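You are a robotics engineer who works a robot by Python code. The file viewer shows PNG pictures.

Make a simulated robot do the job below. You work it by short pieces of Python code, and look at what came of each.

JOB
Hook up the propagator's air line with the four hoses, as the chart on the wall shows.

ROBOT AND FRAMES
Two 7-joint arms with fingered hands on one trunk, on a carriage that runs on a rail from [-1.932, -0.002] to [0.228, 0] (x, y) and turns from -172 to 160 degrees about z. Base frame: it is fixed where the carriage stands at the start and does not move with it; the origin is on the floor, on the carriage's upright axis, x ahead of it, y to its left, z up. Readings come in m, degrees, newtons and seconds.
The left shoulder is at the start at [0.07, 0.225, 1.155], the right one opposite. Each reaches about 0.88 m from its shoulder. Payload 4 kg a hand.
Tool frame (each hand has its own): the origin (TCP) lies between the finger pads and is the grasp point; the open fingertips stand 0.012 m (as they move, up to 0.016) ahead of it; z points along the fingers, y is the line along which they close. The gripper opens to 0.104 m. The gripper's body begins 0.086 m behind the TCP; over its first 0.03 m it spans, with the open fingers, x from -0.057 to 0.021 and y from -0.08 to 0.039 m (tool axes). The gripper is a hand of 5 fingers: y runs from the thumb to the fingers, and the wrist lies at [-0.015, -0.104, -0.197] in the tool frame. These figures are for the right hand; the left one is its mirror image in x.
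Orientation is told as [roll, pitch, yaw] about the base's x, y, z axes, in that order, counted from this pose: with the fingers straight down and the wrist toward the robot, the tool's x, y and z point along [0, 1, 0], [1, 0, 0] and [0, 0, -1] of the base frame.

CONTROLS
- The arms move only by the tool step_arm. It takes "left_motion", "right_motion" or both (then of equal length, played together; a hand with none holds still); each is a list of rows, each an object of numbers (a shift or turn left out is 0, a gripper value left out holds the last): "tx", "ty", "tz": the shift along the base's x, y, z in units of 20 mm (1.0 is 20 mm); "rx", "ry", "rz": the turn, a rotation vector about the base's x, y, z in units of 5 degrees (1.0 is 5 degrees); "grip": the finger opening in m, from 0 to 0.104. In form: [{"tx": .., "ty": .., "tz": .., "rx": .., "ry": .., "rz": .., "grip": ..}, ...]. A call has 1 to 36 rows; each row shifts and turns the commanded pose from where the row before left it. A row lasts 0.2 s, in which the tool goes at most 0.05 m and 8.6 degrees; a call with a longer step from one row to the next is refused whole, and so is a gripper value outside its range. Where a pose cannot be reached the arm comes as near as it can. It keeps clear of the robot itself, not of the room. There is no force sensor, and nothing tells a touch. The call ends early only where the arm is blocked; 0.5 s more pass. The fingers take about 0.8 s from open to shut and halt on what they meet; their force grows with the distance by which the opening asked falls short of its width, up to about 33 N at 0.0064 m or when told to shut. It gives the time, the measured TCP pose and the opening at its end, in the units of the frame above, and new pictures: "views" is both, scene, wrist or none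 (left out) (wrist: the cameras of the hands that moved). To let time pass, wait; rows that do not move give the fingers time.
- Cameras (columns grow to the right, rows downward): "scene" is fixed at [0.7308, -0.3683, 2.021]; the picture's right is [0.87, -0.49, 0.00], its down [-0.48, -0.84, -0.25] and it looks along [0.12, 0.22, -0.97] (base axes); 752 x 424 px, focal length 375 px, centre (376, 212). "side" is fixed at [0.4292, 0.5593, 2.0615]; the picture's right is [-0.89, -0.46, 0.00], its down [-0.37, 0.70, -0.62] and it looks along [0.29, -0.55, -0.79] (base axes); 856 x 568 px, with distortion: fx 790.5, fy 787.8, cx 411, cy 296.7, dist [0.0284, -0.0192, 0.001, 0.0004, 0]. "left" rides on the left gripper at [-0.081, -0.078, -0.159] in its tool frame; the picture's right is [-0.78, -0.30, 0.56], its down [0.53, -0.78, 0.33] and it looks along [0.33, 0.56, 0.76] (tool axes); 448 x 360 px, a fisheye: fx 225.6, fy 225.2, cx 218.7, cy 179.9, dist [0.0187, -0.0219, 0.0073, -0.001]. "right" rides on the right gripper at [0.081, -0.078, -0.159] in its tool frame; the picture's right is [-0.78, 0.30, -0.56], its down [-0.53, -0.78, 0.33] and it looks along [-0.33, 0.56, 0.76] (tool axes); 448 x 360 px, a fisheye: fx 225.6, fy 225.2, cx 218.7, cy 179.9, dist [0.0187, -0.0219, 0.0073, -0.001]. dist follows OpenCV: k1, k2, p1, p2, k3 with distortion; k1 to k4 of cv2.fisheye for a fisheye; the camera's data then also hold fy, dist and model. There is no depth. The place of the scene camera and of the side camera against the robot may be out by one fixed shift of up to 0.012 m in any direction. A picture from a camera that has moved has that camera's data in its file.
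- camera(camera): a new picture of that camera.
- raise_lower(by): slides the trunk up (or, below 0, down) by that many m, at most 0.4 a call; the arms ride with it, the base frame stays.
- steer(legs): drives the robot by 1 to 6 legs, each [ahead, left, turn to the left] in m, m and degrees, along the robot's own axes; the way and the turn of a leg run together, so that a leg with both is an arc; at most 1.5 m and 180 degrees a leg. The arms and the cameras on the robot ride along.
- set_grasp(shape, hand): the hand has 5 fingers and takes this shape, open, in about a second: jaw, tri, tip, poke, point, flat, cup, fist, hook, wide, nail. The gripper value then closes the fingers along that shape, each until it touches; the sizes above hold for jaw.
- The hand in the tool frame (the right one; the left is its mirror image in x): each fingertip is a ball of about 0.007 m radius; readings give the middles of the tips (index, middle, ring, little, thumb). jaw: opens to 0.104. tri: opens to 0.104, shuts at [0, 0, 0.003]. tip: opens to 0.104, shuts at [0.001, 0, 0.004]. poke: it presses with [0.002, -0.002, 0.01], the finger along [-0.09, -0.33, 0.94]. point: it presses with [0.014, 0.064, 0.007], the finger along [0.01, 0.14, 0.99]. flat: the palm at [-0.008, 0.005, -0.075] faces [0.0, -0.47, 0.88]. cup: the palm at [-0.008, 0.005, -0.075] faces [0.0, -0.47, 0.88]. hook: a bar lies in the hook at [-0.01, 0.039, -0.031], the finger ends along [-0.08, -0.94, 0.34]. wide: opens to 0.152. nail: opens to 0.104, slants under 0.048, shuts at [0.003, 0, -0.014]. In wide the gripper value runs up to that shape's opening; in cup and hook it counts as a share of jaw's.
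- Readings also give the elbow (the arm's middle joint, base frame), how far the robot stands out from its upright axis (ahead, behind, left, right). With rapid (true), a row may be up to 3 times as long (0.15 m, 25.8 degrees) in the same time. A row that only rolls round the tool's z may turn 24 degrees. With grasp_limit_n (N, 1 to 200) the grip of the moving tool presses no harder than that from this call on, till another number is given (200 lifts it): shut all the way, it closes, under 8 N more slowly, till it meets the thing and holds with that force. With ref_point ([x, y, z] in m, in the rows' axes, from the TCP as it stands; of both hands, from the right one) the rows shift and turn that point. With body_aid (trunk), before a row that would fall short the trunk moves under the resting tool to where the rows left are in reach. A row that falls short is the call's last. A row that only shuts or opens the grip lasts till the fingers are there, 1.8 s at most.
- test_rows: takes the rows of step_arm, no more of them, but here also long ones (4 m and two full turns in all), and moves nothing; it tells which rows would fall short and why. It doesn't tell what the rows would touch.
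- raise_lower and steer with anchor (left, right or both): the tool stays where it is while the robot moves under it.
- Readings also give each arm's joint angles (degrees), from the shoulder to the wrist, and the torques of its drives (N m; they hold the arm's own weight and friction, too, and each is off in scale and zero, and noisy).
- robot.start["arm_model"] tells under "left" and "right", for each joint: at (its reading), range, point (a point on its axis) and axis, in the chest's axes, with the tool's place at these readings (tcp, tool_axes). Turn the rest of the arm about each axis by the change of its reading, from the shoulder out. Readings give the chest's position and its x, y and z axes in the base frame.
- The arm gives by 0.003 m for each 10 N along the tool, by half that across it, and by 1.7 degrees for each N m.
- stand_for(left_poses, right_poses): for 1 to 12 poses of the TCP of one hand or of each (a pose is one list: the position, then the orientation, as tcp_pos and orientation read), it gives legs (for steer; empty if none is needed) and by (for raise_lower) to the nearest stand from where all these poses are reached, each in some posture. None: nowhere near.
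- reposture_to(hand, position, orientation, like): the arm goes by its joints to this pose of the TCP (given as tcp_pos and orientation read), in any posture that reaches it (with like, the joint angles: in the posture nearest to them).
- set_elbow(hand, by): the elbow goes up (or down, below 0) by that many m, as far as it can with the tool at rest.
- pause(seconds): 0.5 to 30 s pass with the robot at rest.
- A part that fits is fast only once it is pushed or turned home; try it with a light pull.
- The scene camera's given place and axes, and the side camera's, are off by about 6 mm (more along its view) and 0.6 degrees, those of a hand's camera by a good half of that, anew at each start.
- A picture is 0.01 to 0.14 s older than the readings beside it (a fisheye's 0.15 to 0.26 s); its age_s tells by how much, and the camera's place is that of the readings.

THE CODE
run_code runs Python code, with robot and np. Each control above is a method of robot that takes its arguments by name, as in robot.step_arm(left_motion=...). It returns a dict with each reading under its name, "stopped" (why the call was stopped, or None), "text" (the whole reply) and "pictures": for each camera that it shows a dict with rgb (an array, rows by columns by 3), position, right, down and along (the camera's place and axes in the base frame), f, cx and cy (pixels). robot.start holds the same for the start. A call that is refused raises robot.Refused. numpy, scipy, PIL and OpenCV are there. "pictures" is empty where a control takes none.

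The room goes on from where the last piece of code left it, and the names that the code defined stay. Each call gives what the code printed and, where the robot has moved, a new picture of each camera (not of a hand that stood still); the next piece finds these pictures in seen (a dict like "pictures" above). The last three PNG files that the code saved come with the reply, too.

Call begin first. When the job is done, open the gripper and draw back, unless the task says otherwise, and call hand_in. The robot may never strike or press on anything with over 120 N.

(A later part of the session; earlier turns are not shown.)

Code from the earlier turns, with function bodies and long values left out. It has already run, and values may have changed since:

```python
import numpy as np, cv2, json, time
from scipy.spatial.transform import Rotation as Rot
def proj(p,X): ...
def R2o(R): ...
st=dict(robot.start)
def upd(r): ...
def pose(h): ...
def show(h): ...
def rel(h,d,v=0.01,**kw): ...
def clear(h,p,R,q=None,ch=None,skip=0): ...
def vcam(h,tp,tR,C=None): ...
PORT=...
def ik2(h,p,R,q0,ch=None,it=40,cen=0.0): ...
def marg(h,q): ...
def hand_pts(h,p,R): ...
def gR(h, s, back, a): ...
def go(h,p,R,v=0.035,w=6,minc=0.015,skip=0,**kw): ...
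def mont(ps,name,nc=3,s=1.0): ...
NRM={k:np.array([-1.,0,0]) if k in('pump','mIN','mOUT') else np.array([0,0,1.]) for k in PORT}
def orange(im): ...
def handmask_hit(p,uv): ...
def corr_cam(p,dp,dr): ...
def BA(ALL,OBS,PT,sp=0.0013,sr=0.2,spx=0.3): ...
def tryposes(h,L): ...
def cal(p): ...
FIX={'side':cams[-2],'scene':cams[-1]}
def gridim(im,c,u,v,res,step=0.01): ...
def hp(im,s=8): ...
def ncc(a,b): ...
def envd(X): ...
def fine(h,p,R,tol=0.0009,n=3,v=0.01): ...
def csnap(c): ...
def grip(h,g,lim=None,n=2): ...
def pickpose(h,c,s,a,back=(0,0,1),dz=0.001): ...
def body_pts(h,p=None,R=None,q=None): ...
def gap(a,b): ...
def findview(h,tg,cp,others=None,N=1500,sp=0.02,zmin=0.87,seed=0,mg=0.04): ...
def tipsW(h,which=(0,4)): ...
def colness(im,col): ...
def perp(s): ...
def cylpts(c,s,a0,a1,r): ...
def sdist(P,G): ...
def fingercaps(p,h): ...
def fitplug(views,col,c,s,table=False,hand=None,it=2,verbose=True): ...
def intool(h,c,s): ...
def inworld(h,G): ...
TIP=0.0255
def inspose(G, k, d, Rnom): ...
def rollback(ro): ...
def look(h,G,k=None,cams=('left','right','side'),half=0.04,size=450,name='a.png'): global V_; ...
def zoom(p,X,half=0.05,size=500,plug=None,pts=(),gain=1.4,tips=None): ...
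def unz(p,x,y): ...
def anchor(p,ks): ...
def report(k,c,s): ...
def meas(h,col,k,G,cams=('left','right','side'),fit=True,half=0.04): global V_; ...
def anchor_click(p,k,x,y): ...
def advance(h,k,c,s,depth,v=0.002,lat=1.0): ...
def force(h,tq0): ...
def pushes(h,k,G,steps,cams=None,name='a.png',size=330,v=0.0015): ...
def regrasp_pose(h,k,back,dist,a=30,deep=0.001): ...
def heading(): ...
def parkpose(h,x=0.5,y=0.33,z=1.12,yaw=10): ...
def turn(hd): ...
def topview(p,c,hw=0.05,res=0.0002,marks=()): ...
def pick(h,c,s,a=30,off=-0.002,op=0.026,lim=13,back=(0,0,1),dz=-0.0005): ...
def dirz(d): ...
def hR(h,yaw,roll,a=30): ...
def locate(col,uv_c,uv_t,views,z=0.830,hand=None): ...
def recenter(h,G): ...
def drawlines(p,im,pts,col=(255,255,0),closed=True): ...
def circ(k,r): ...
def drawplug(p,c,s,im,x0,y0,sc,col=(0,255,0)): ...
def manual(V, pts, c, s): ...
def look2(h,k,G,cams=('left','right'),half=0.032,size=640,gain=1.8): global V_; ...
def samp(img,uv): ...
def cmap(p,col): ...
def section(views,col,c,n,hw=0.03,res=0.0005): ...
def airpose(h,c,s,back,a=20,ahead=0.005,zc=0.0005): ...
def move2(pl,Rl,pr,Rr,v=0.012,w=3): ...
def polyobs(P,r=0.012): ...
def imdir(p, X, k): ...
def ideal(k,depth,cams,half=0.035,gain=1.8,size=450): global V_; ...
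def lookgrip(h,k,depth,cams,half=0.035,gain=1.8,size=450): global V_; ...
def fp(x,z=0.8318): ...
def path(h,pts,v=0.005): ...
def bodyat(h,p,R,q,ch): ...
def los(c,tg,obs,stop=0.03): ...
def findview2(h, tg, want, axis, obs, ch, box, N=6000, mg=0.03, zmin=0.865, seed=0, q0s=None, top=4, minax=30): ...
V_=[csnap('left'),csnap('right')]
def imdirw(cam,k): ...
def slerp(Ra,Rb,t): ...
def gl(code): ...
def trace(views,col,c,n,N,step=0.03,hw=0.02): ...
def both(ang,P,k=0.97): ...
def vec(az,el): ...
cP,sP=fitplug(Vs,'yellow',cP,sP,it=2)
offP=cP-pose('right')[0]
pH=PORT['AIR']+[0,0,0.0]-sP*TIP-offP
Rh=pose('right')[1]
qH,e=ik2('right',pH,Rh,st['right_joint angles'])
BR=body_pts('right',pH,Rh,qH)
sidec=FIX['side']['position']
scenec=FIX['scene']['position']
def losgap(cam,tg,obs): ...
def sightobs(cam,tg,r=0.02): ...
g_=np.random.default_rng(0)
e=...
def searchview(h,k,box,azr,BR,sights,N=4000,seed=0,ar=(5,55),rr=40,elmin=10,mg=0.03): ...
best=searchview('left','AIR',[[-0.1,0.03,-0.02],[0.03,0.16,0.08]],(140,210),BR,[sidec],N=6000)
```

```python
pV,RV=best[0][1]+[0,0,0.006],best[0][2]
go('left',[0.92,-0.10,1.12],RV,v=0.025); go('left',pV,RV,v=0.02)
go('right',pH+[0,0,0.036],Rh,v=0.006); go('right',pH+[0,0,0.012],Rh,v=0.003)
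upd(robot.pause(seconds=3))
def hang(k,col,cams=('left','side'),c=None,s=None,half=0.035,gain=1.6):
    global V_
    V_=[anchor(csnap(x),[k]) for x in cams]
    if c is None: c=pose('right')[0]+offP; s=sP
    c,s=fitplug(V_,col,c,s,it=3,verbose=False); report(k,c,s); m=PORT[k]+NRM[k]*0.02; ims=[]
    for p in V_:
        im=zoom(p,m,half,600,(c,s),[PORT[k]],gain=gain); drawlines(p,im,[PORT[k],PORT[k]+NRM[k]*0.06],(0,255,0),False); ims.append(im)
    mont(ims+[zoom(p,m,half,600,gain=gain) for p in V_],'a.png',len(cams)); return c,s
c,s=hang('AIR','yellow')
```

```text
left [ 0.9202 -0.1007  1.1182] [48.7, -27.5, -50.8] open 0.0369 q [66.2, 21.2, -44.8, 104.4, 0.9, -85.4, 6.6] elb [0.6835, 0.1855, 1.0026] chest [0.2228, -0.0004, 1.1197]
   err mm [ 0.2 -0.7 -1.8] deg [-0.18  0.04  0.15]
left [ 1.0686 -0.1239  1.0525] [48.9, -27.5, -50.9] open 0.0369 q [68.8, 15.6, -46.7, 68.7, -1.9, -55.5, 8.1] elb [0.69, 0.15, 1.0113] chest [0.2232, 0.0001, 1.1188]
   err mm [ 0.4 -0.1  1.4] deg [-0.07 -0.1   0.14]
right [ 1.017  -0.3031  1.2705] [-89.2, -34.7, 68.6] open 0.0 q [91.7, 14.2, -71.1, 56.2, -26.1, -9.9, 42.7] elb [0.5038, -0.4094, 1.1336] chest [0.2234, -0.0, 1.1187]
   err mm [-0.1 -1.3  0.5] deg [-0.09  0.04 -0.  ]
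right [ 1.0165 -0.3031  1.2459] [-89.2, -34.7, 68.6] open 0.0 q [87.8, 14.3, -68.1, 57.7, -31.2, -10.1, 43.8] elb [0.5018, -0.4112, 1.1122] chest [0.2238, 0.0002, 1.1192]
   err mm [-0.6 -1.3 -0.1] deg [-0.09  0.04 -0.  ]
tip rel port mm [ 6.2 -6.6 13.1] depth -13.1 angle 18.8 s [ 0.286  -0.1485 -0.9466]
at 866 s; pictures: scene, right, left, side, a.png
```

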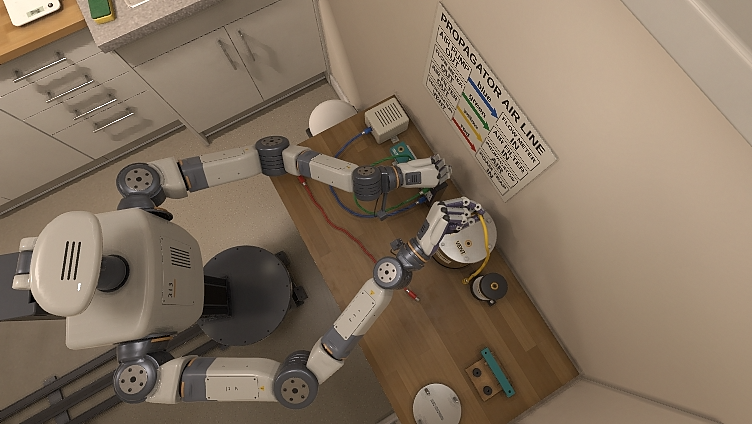

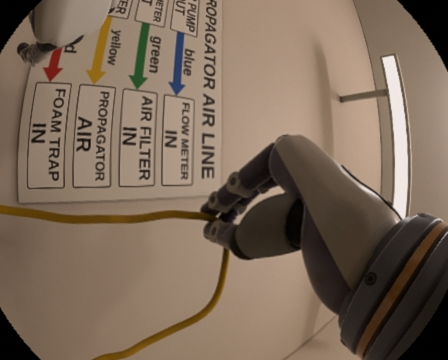

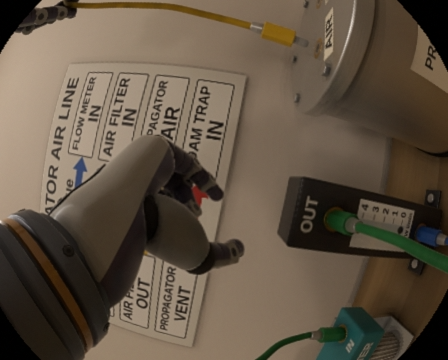

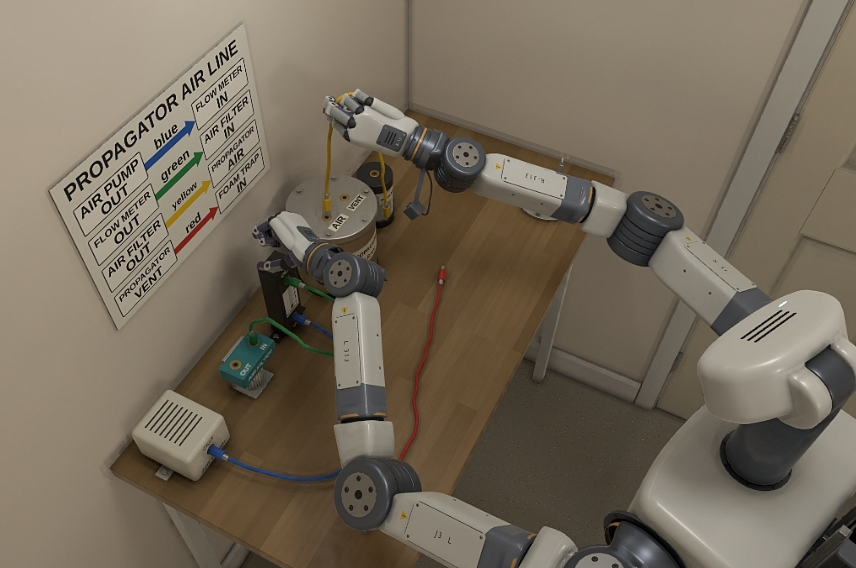

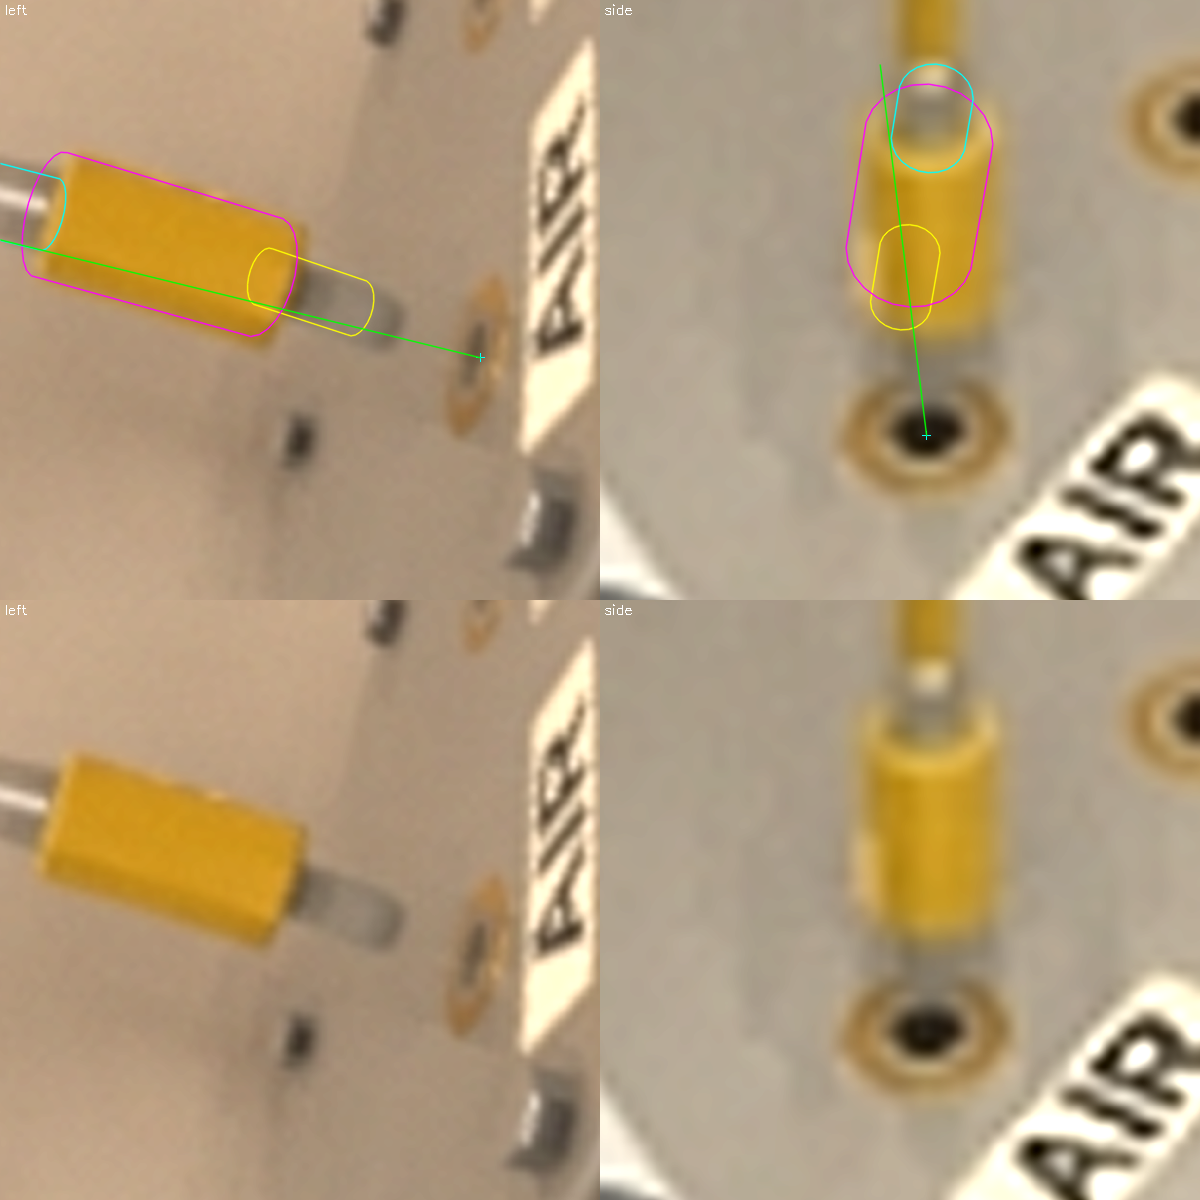

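```python
anchor_click(V_[0],'AIR',477,356); anchor_click(V_[1],'AIR',327,433)
c1,s1=manual(V_,[(0,395,322,TIP),(0,287,286,0.013),(0,58,213,-0.013),(1,330,124,-0.013),(1,330,292,0.013),(1,331,66,-0.023)],c,sP)
report('AIR',c1,s1); m=PORT['AIR']+[0,0,0.02]
mont([zoom(p,m,0.035,600,(c1,s1),[PORT['AIR']],gain=1.6) for p in V_],'a.png',2)
```

```text
manual [ 1.0368 -0.283   1.0353] [ 0.0716  0.0582 -0.9957] tip [ 1.0386 -0.2815  1.0099] res 0.43
tip rel port mm [-0.5 -0.8 10. ] depth -10.0 angle 5.3 s [ 0.0716  0.0582 -0.9957]
at 866 s; pictures: a.png
```

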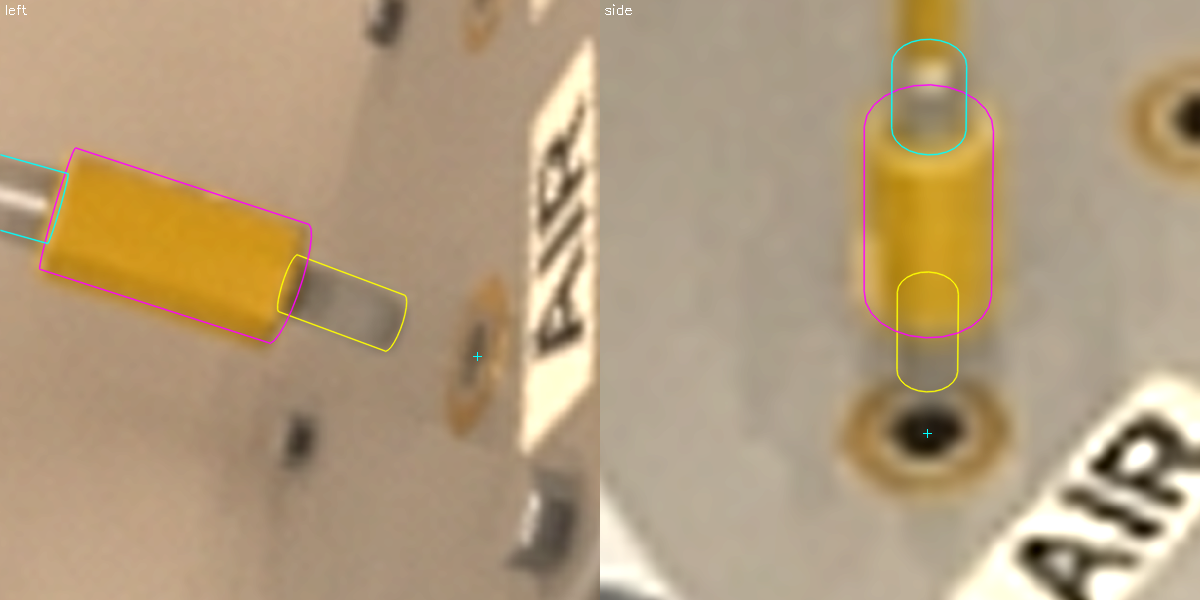

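```python
def steps(h,k,ds,cams,v=0.0015,half=0.03,size=400,gain=1.5,wait=2):
    ims=[[] for _ in cams]
    for d in ds:
        rel(h,d,v=v); upd(robot.step_arm(**{h+'_motion':[{}]*wait}))
        for j,cm in enumerate(cams):
            p=csnap(cm); ims[j].append(zoom(p,PORT[k]+NRM[k]*0.018,half,size,None,[PORT[k]],gain=gain))
    mont(sum(ims,[]),'a.png',len(ds)); show(h)
steps('right','AIR',[[0.0005,0.0008,-0.008],[0,0,-0.005],[0.004,0.003,-0.003],[0.004,0.003,-0.003]],['left','side'])
```

```text
right [ 1.0237 -0.2949  1.2278] [-89.2, -34.7, 68.6] open 0.0 q [84.3, 11.9, -63.8, 56.2, -35.7, -9.1, 42.8] elb [0.5082, -0.3986, 1.0957] chest [0.2239, 0.0003, 1.1192]
at 880 s; pictures: scene, right, side, a.png
```

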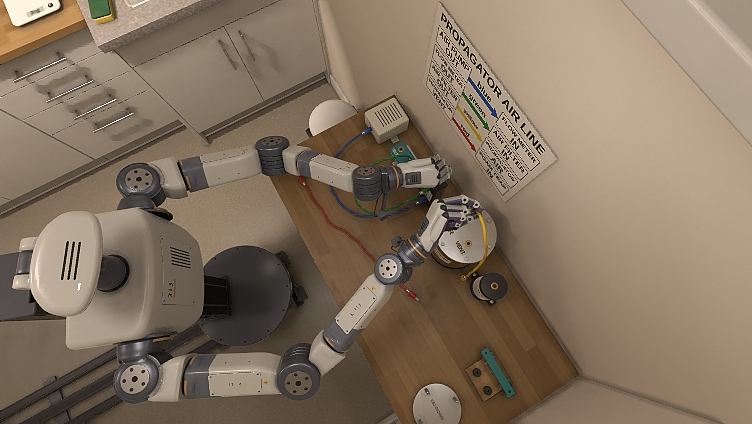

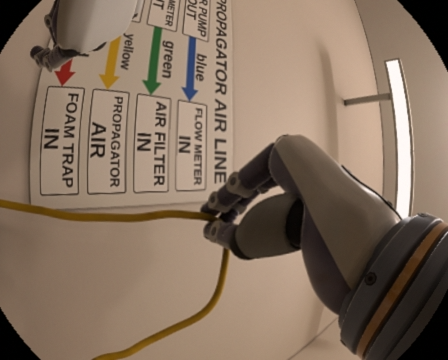

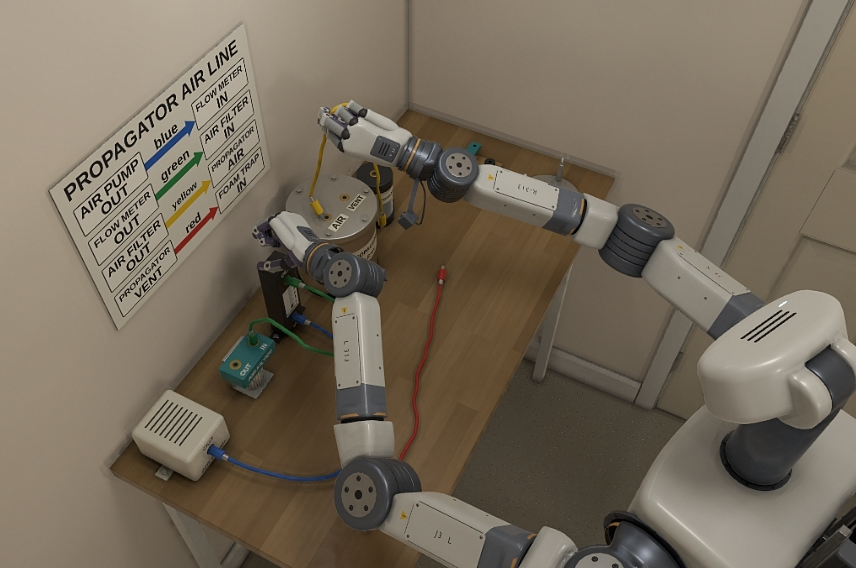

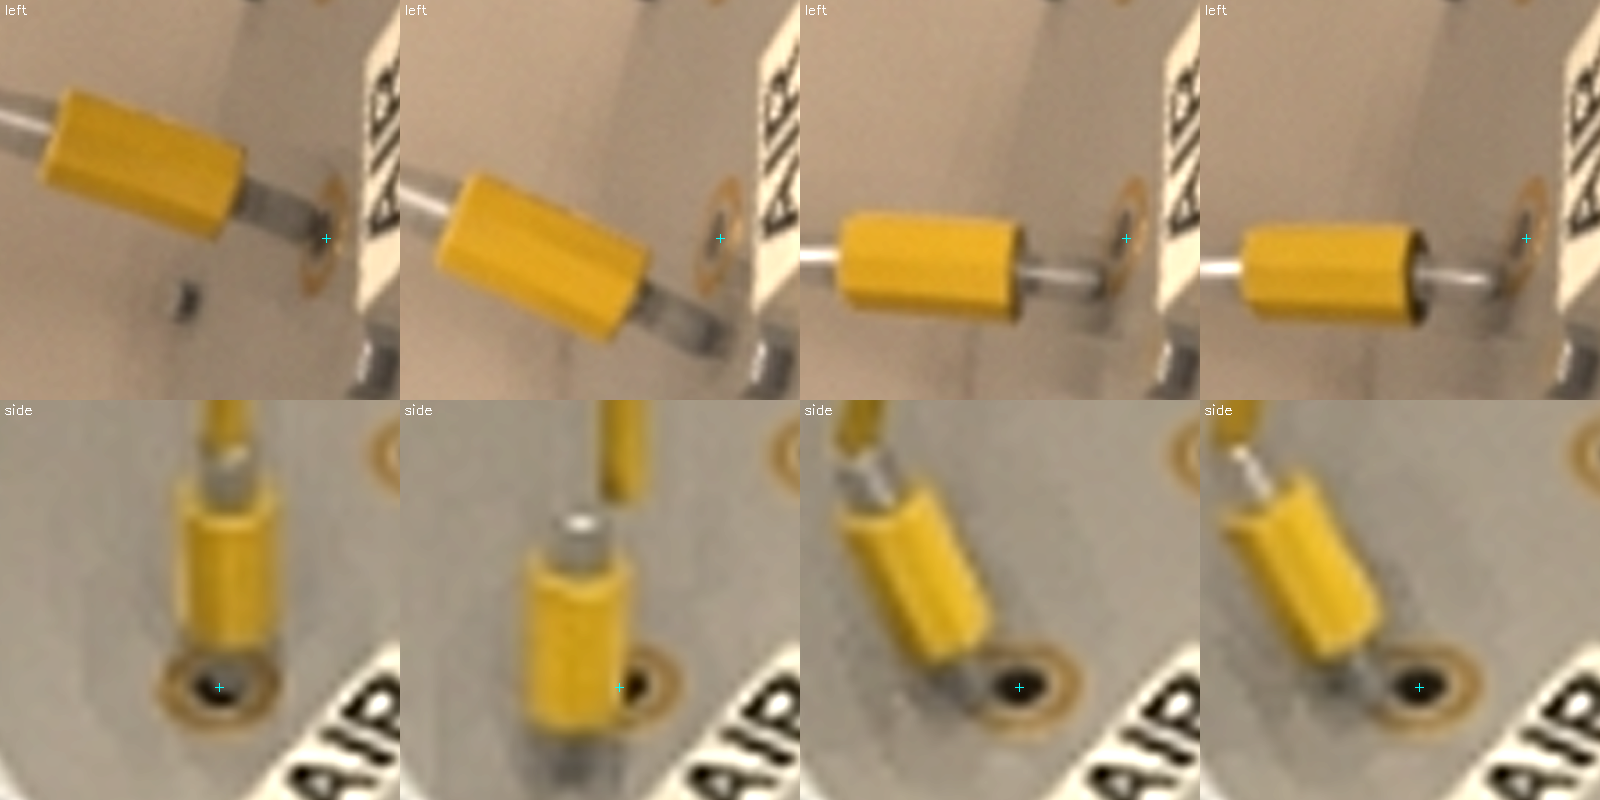

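```python
go('right',pH+[0,0,0.014],Rh,v=0.002)
upd(robot.pause(seconds=6))
def hang2(k,cams=('left','side'),half=0.035,gain=1.6,c=None,s=None):
    global V_
    V_=[anchor(csnap(x),[k]) for x in cams]; m=PORT[k]+NRM[k]*0.025; ims=[]
    for p in V_:
        im=zoom(p,m,half,640,None if c is None else (c,s),[PORT[k]],gain=gain); ims.append(im)
    mont(ims,'a.png',len(cams))
hang2('AIR')
```

```text
right [ 1.0167 -0.3027  1.2471] [-89.4, -35.3, 68.6] open 0.0 q [87.2, 13.9, -66.8, 57.4, -31.3, -9.9, 43.0] elb [0.5051, -0.4103, 1.1109] chest [0.2238, 0.0002, 1.1192]
   err mm [-0.4 -0.9 -0.9] deg [ 0.41 -0.33 -0.11]
at 889 s; pictures: scene, right, side, a.png
```

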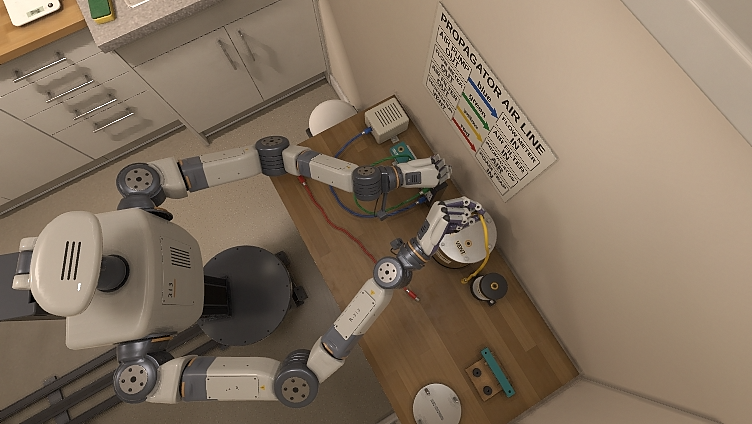

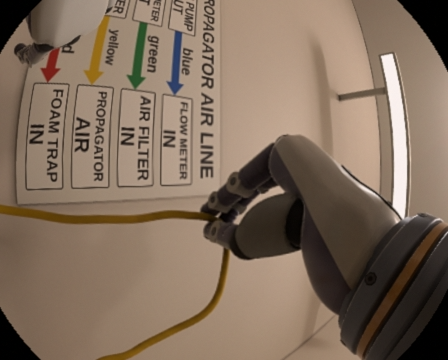

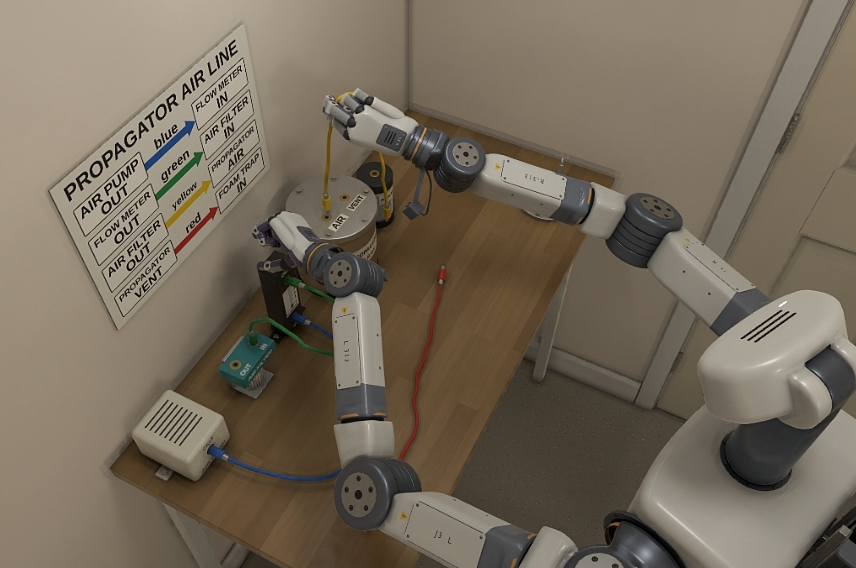

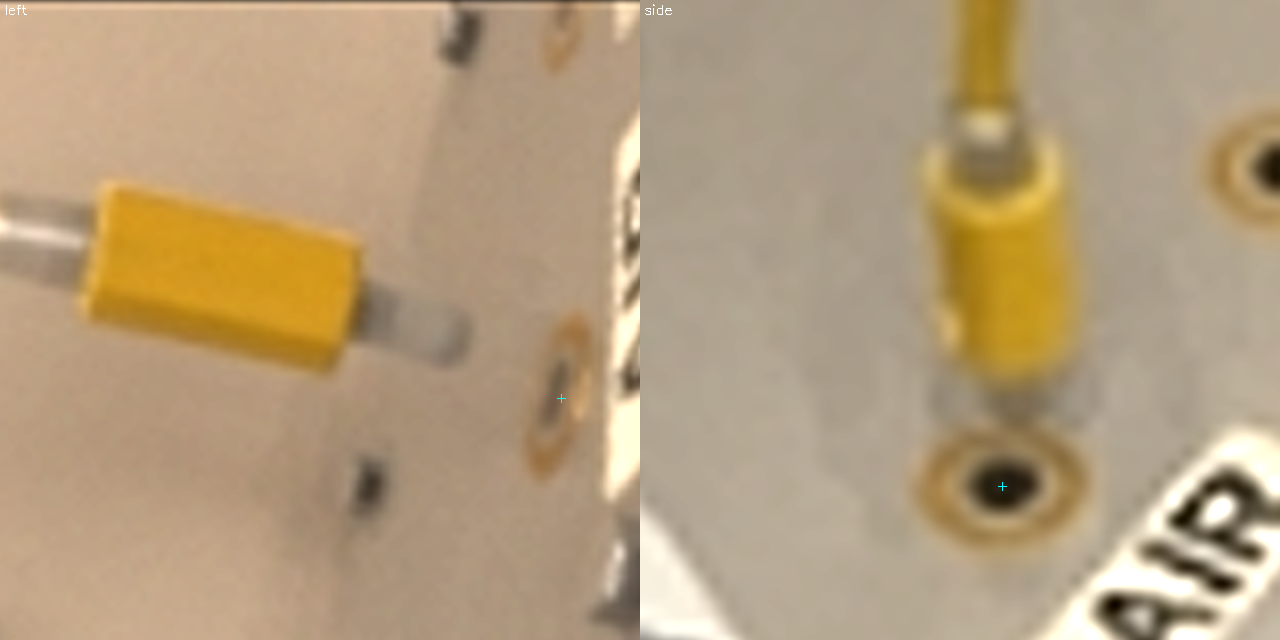

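```python
anchor_click(V_[0],'AIR',558,397); anchor_click(V_[1],'AIR',363,486)
c1,s1=manual(V_,[(0,462,338,TIP),(0,345,307,0.013),(0,95,252,-0.013),(1,352,170,-0.013),(1,375,332,0.013),(1,346,110,-0.023)],c1,s1)
report('AIR',c1,s1); m=PORT['AIR']+[0,0,0.025]
mont([zoom(p,m,0.035,600,(c1,s1),[PORT['AIR']],gain=1.6) for p in V_],'a.png',2)
AZ=157
pg,Rg=airpose('left',c1,[0,0,-1],dirz(AZ),a=30,ahead=0.004,zc=0.0025)
BR=body_pts('right')
way=[(pg+dirz(AZ-35)*0.11+[0,0,0.03],Rg),(pg+dirz(AZ-8)*0.04+[0,0,0.008],Rg),(pg,Rg)]
q=st['left_joint angles']
for p,R in way:
    q,e=ik2('left',p,R,q,cen=0.3); print(np.round(p,3),np.round(q),e,round(gap(body_pts('left',p,R,q),BR),3),clear('left',p,R,q))
```

```text
manual [ 1.0368 -0.2828  1.0367] [ 0.0135 -0.0178 -0.9998] tip [ 1.0371 -0.2833  1.0112] res 0.27
tip rel port mm [-2.  -2.6 11.3] depth -11.3 angle 1.3 s [ 0.0135 -0.0178 -0.9998]
[ 0.976 -0.189  1.072] [ 83.  30. -65.  75.  82. -42. -75.] 6.726758701680238e-08 0.053 (0.074, 'prop', 0)
[ 1.    -0.261  1.05 ] [ 82.  16. -63.  57.  80. -40. -83.] 1.541241586349404e-07 0.03 (0.039, 'prop', 0)
[ 1.035 -0.282  1.042] [  83.    6.  -56.   36.   85.  -41. -100.] 1.264438233647562e-06 0.053 (0.031, 'prop', 0)
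at 889 s; pictures: a.png
```

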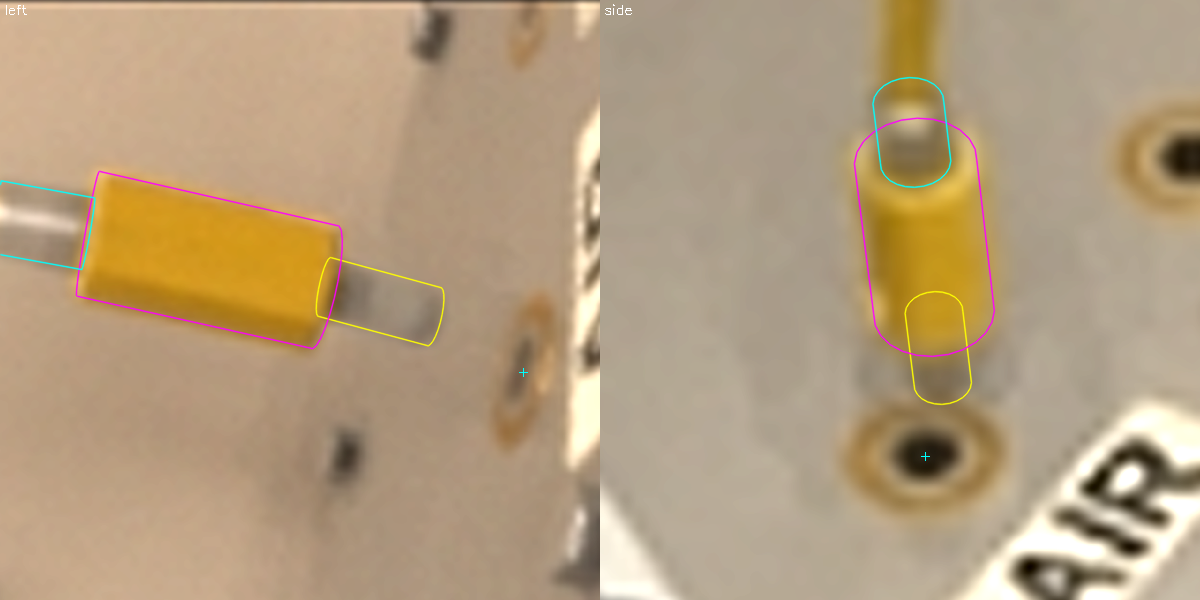

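```python
p,R=pose('left')
go('left',[0.98,-0.14,1.09],slerp(R,Rg,0.5),v=0.02,grip=0.032)
go('left',*way[0],v=0.015); go('left',*way[1],v=0.01); go('left',pg,Rg,v=0.005); fine('left',pg,Rg,v=0.003,n=2)
V_=[csnap(x) for x in ['left','side','scene']]; T=tipsW('left'); print('tips mid rel plug centre',np.round((np.mean(T,0)-c1)*1000,1))
mont([zoom(p,c1,0.04,600,(c1,s1),[PORT['AIR']]+T,gain=1.6) for p in V_],'a.png',3)
```

```text
left [ 0.9764 -0.139   1.0896] [58.6, -15.1, -83.7] open 0.0308 q [71.4, 30.9, -52.7, 91.5, 31.4, -51.6, -20.6] elb [0.6894, 0.2394, 1.0346] chest [0.2236, 0.0018, 1.1178]
   err mm [-3.6  1.  -0.4] deg [-0.07  0.07  0.02]
left [ 0.9776 -0.1895  1.0731] [60.0, -0.1, -113.3] open 0.0308 q [79.6, 28.1, -59.3, 73.5, 79.1, -45.2, -77.1] elb [0.7007, 0.2164, 1.0719] chest [0.2236, 0.0019, 1.1178]
   err mm [ 1.1 -0.8  1.2] deg [-0.09  0.04 -0.3 ]
left [ 1.0011 -0.2618  1.0489] [59.8, -0.2, -112.9] open 0.0308 q [80.8, 14.9, -60.0, 56.1, 78.5, -41.5, -83.2] elb [0.7031, 0.1406, 1.0771] chest [0.2236, 0.0015, 1.1178]
   err mm [ 0.6 -0.4 -1. ] deg [-0.11  0.26  0.1 ]
left [ 1.0351 -0.2799  1.0416] [60.3, 0.2, -112.8] open 0.0308 q [83.2, 5.7, -55.8, 36.5, 85.0, -41.1, -99.7] elb [0.691, 0.0872, 1.0839] chest [0.2236, 0.0019, 1.1178]
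   err mm [ 0.3  2.1 -0.3] deg [ 0.07 -0.35  0.2 ]
fine left [ 1.0362 -0.2798  1.0437] err [1.4 2.2 1.8] [ 0.1 -0.3  0.2] q [83.4, 5.5, -55.5, 36.1, 85.0, -41.3, -99.9]
tips mid rel plug centre [2.5 2.5 5.6]
at 899 s; pictures: scene, left, side, a.png
```

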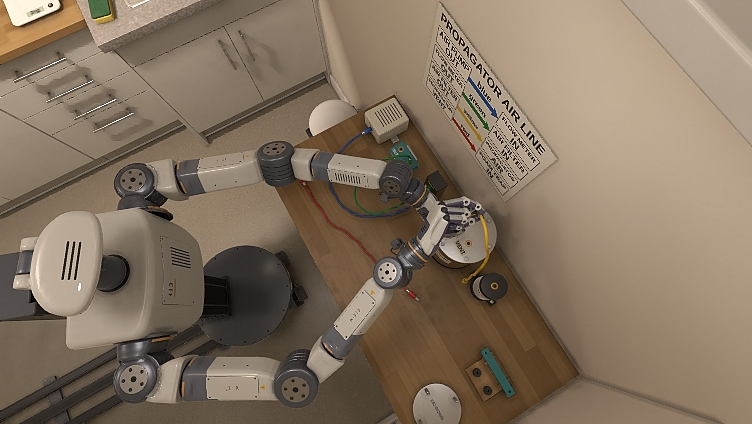

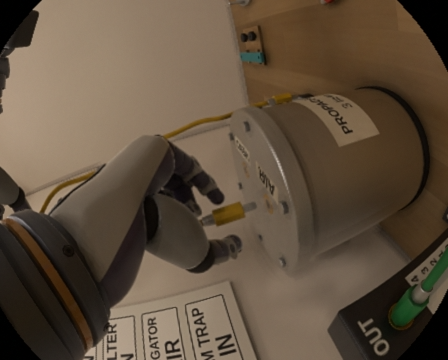

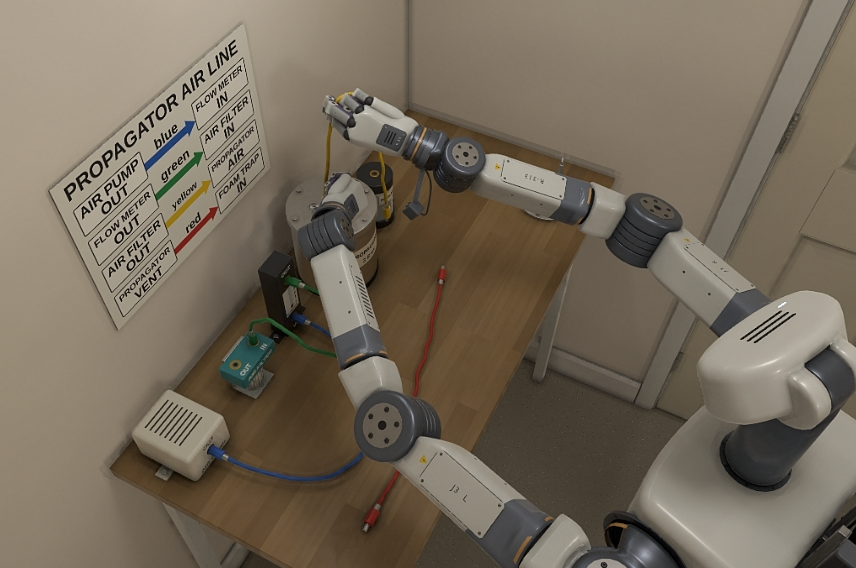

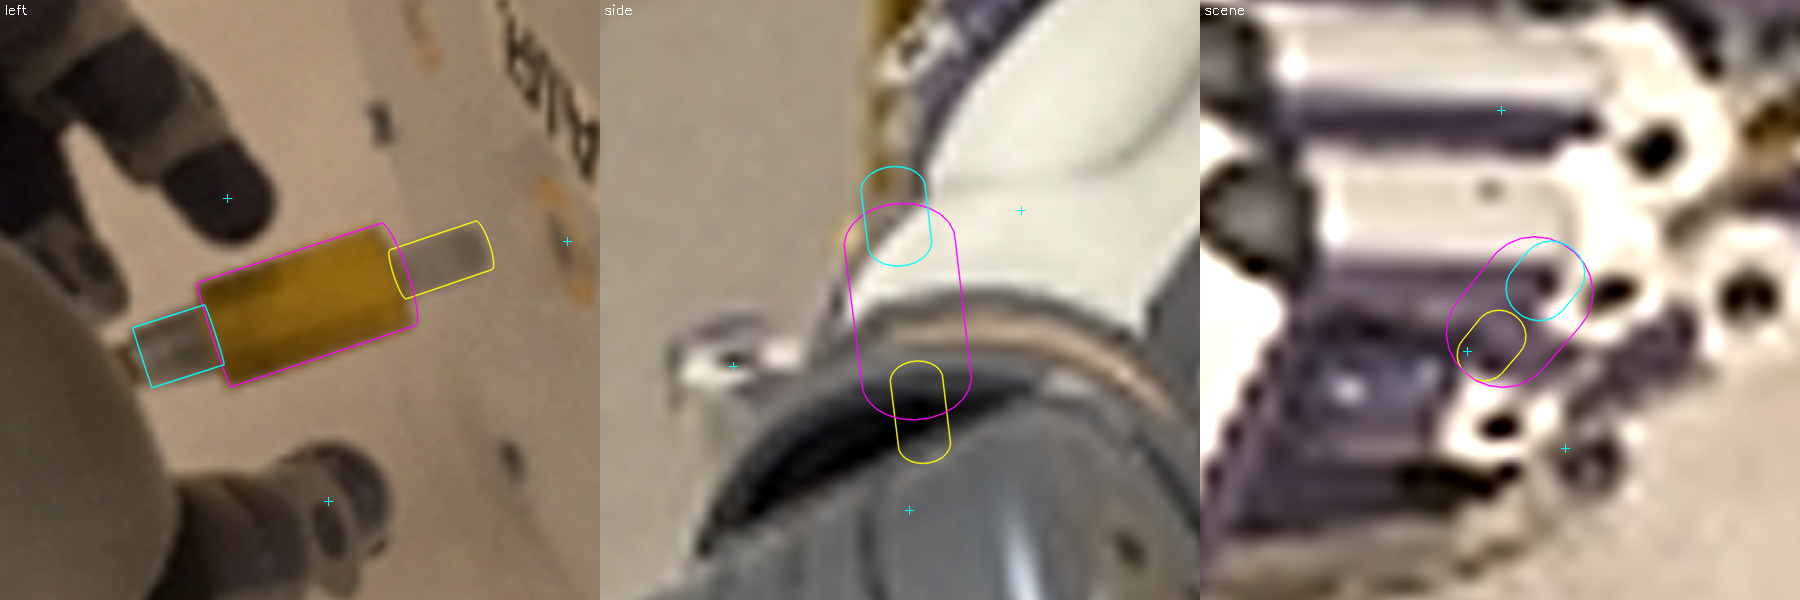

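```python
grip('left',0,lim=5,n=4); grip('left',0,lim=14)
T=np.mean(tipsW('left'),0); print('tips mid rel port',np.round((T-PORT['AIR'])*1000,1))
cG=c1+Rg[:,1]*((T-c1)@Rg[:,1]); G=intool('left',cG,s1)
rel('right',[0.002,0.002,-0.012],v=0.003)
c,s=look2('left','AIR',G,cams=('left','side'))
```

```text
left opening 0.0054 tips [-0.0006, 0.0111, 0.0044] [0.0079, -0.0029, -0.0564] [-0.0002, -0.0144, 0.0033]
left opening 0.0048 tips [-0.0057, 0.003, 0.0029] [0.0083, -0.0024, -0.0579] [0.0001, -0.0047, 0.0006]
tips mid rel port [-2.7  1.4 40.5]
tip rel port mm [-0.8  0.4 11.4] depth -11.4 angle 1.3 s [ 0.0135 -0.0178 -0.9998]
at 904 s; pictures: scene, right, left, side, a.png
```

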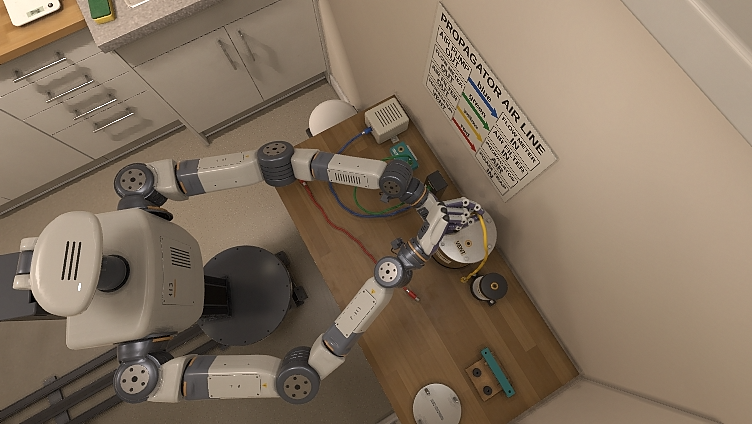

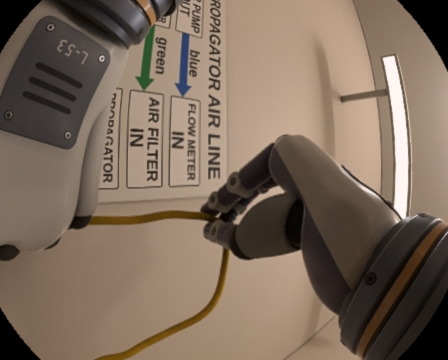

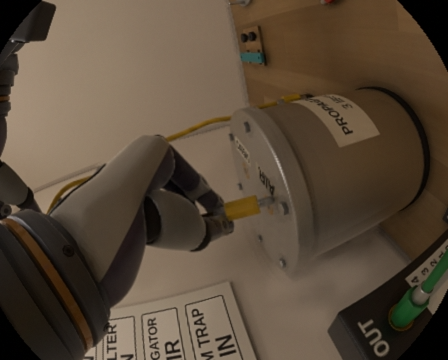

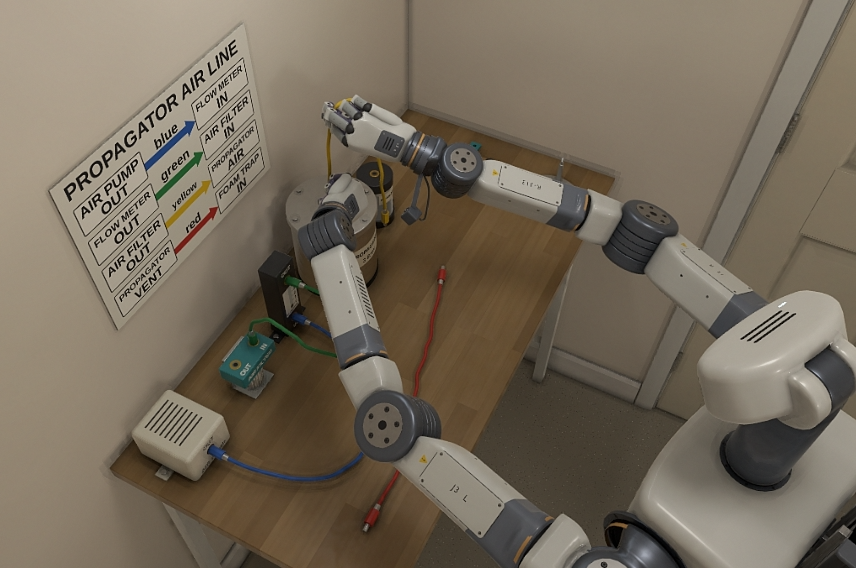

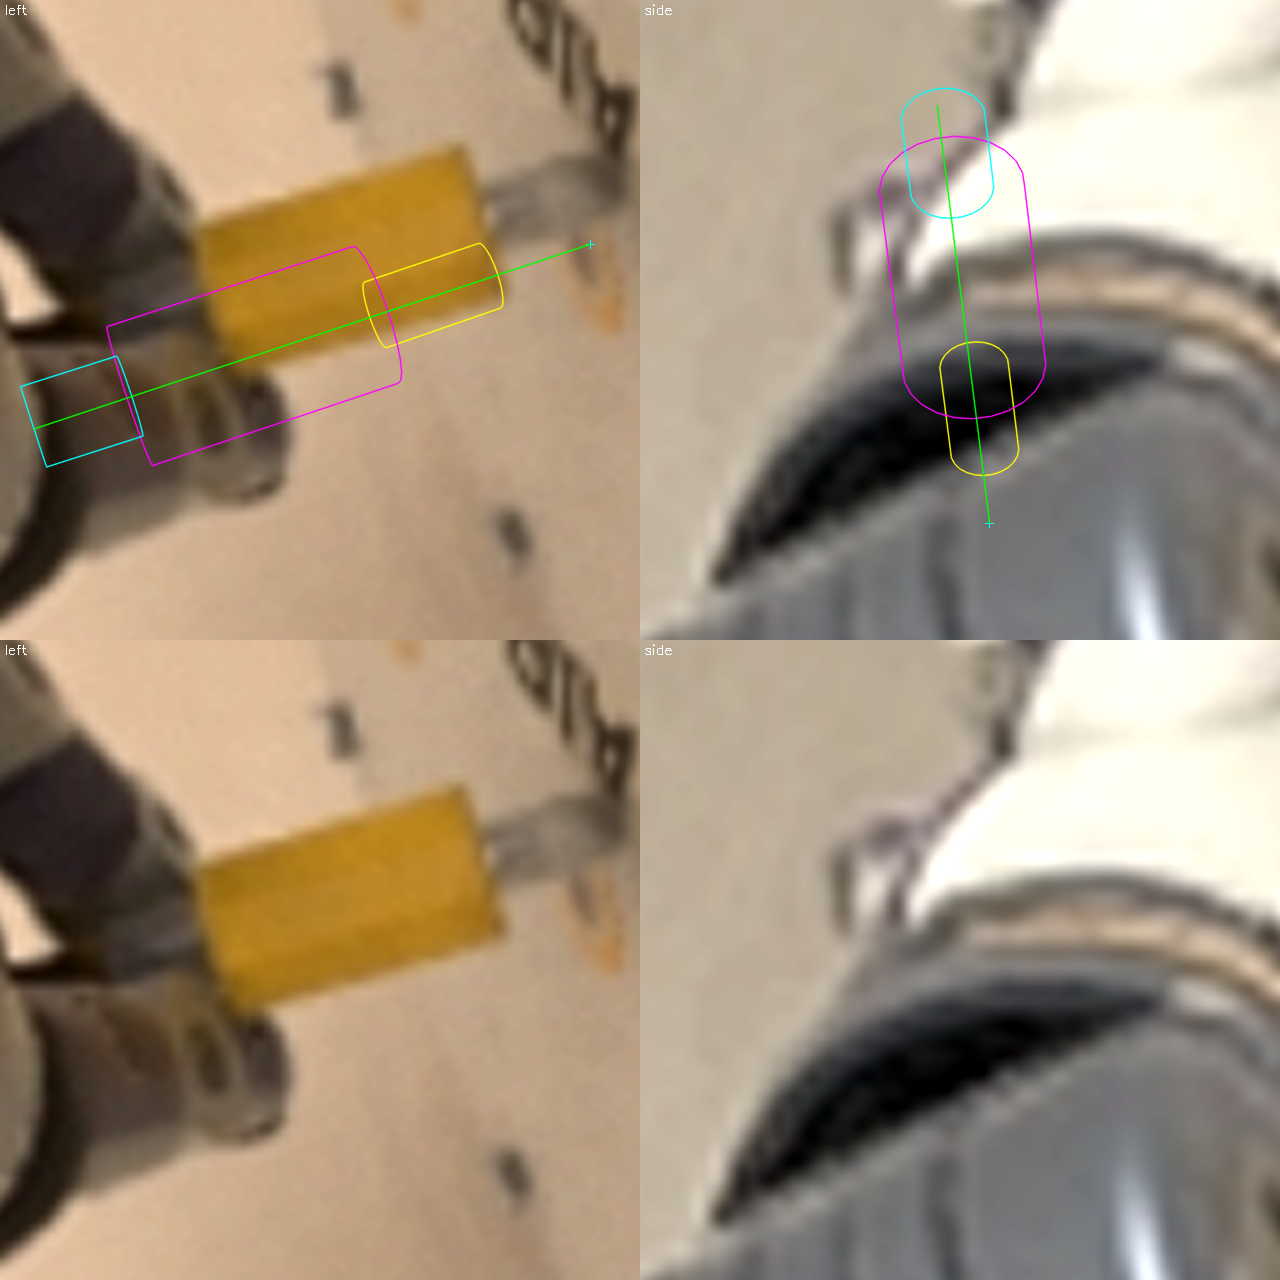

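```python
rel('right',[-0.002,-0.002,0.013],v=0.003)
grip('left',0.034,lim=10,n=4)
upd(robot.pause(seconds=6))
V_=[csnap(x) for x in ['left','side']]; T=tipsW('left'); print('tips mid rel plug centre',np.round((np.mean(T,0)-c1)*1000,1)); show('right')
mont([zoom(p,c1,0.04,640,(c1,s1),[PORT['AIR']]+T,gain=1.6) for p in V_],'a.png',2)
```

```text
left opening 0.0368 tips [0.0001, 0.0253, 0.004] [0.0091, -0.0038, -0.0472] [-0.0009, -0.0256, 0.0033]
tips mid rel plug centre [3.4 0.3 4. ]
right [ 1.0171 -0.3028  1.2475] [-89.3, -35.3, 68.7] open 0.0 q [87.4, 13.8, -66.7, 57.2, -30.9, -9.7, 42.5] elb [0.5061, -0.4106, 1.1105] chest [0.2237, 0.0018, 1.1178]
at 914 s; pictures: scene, right, left, side, a.png
```

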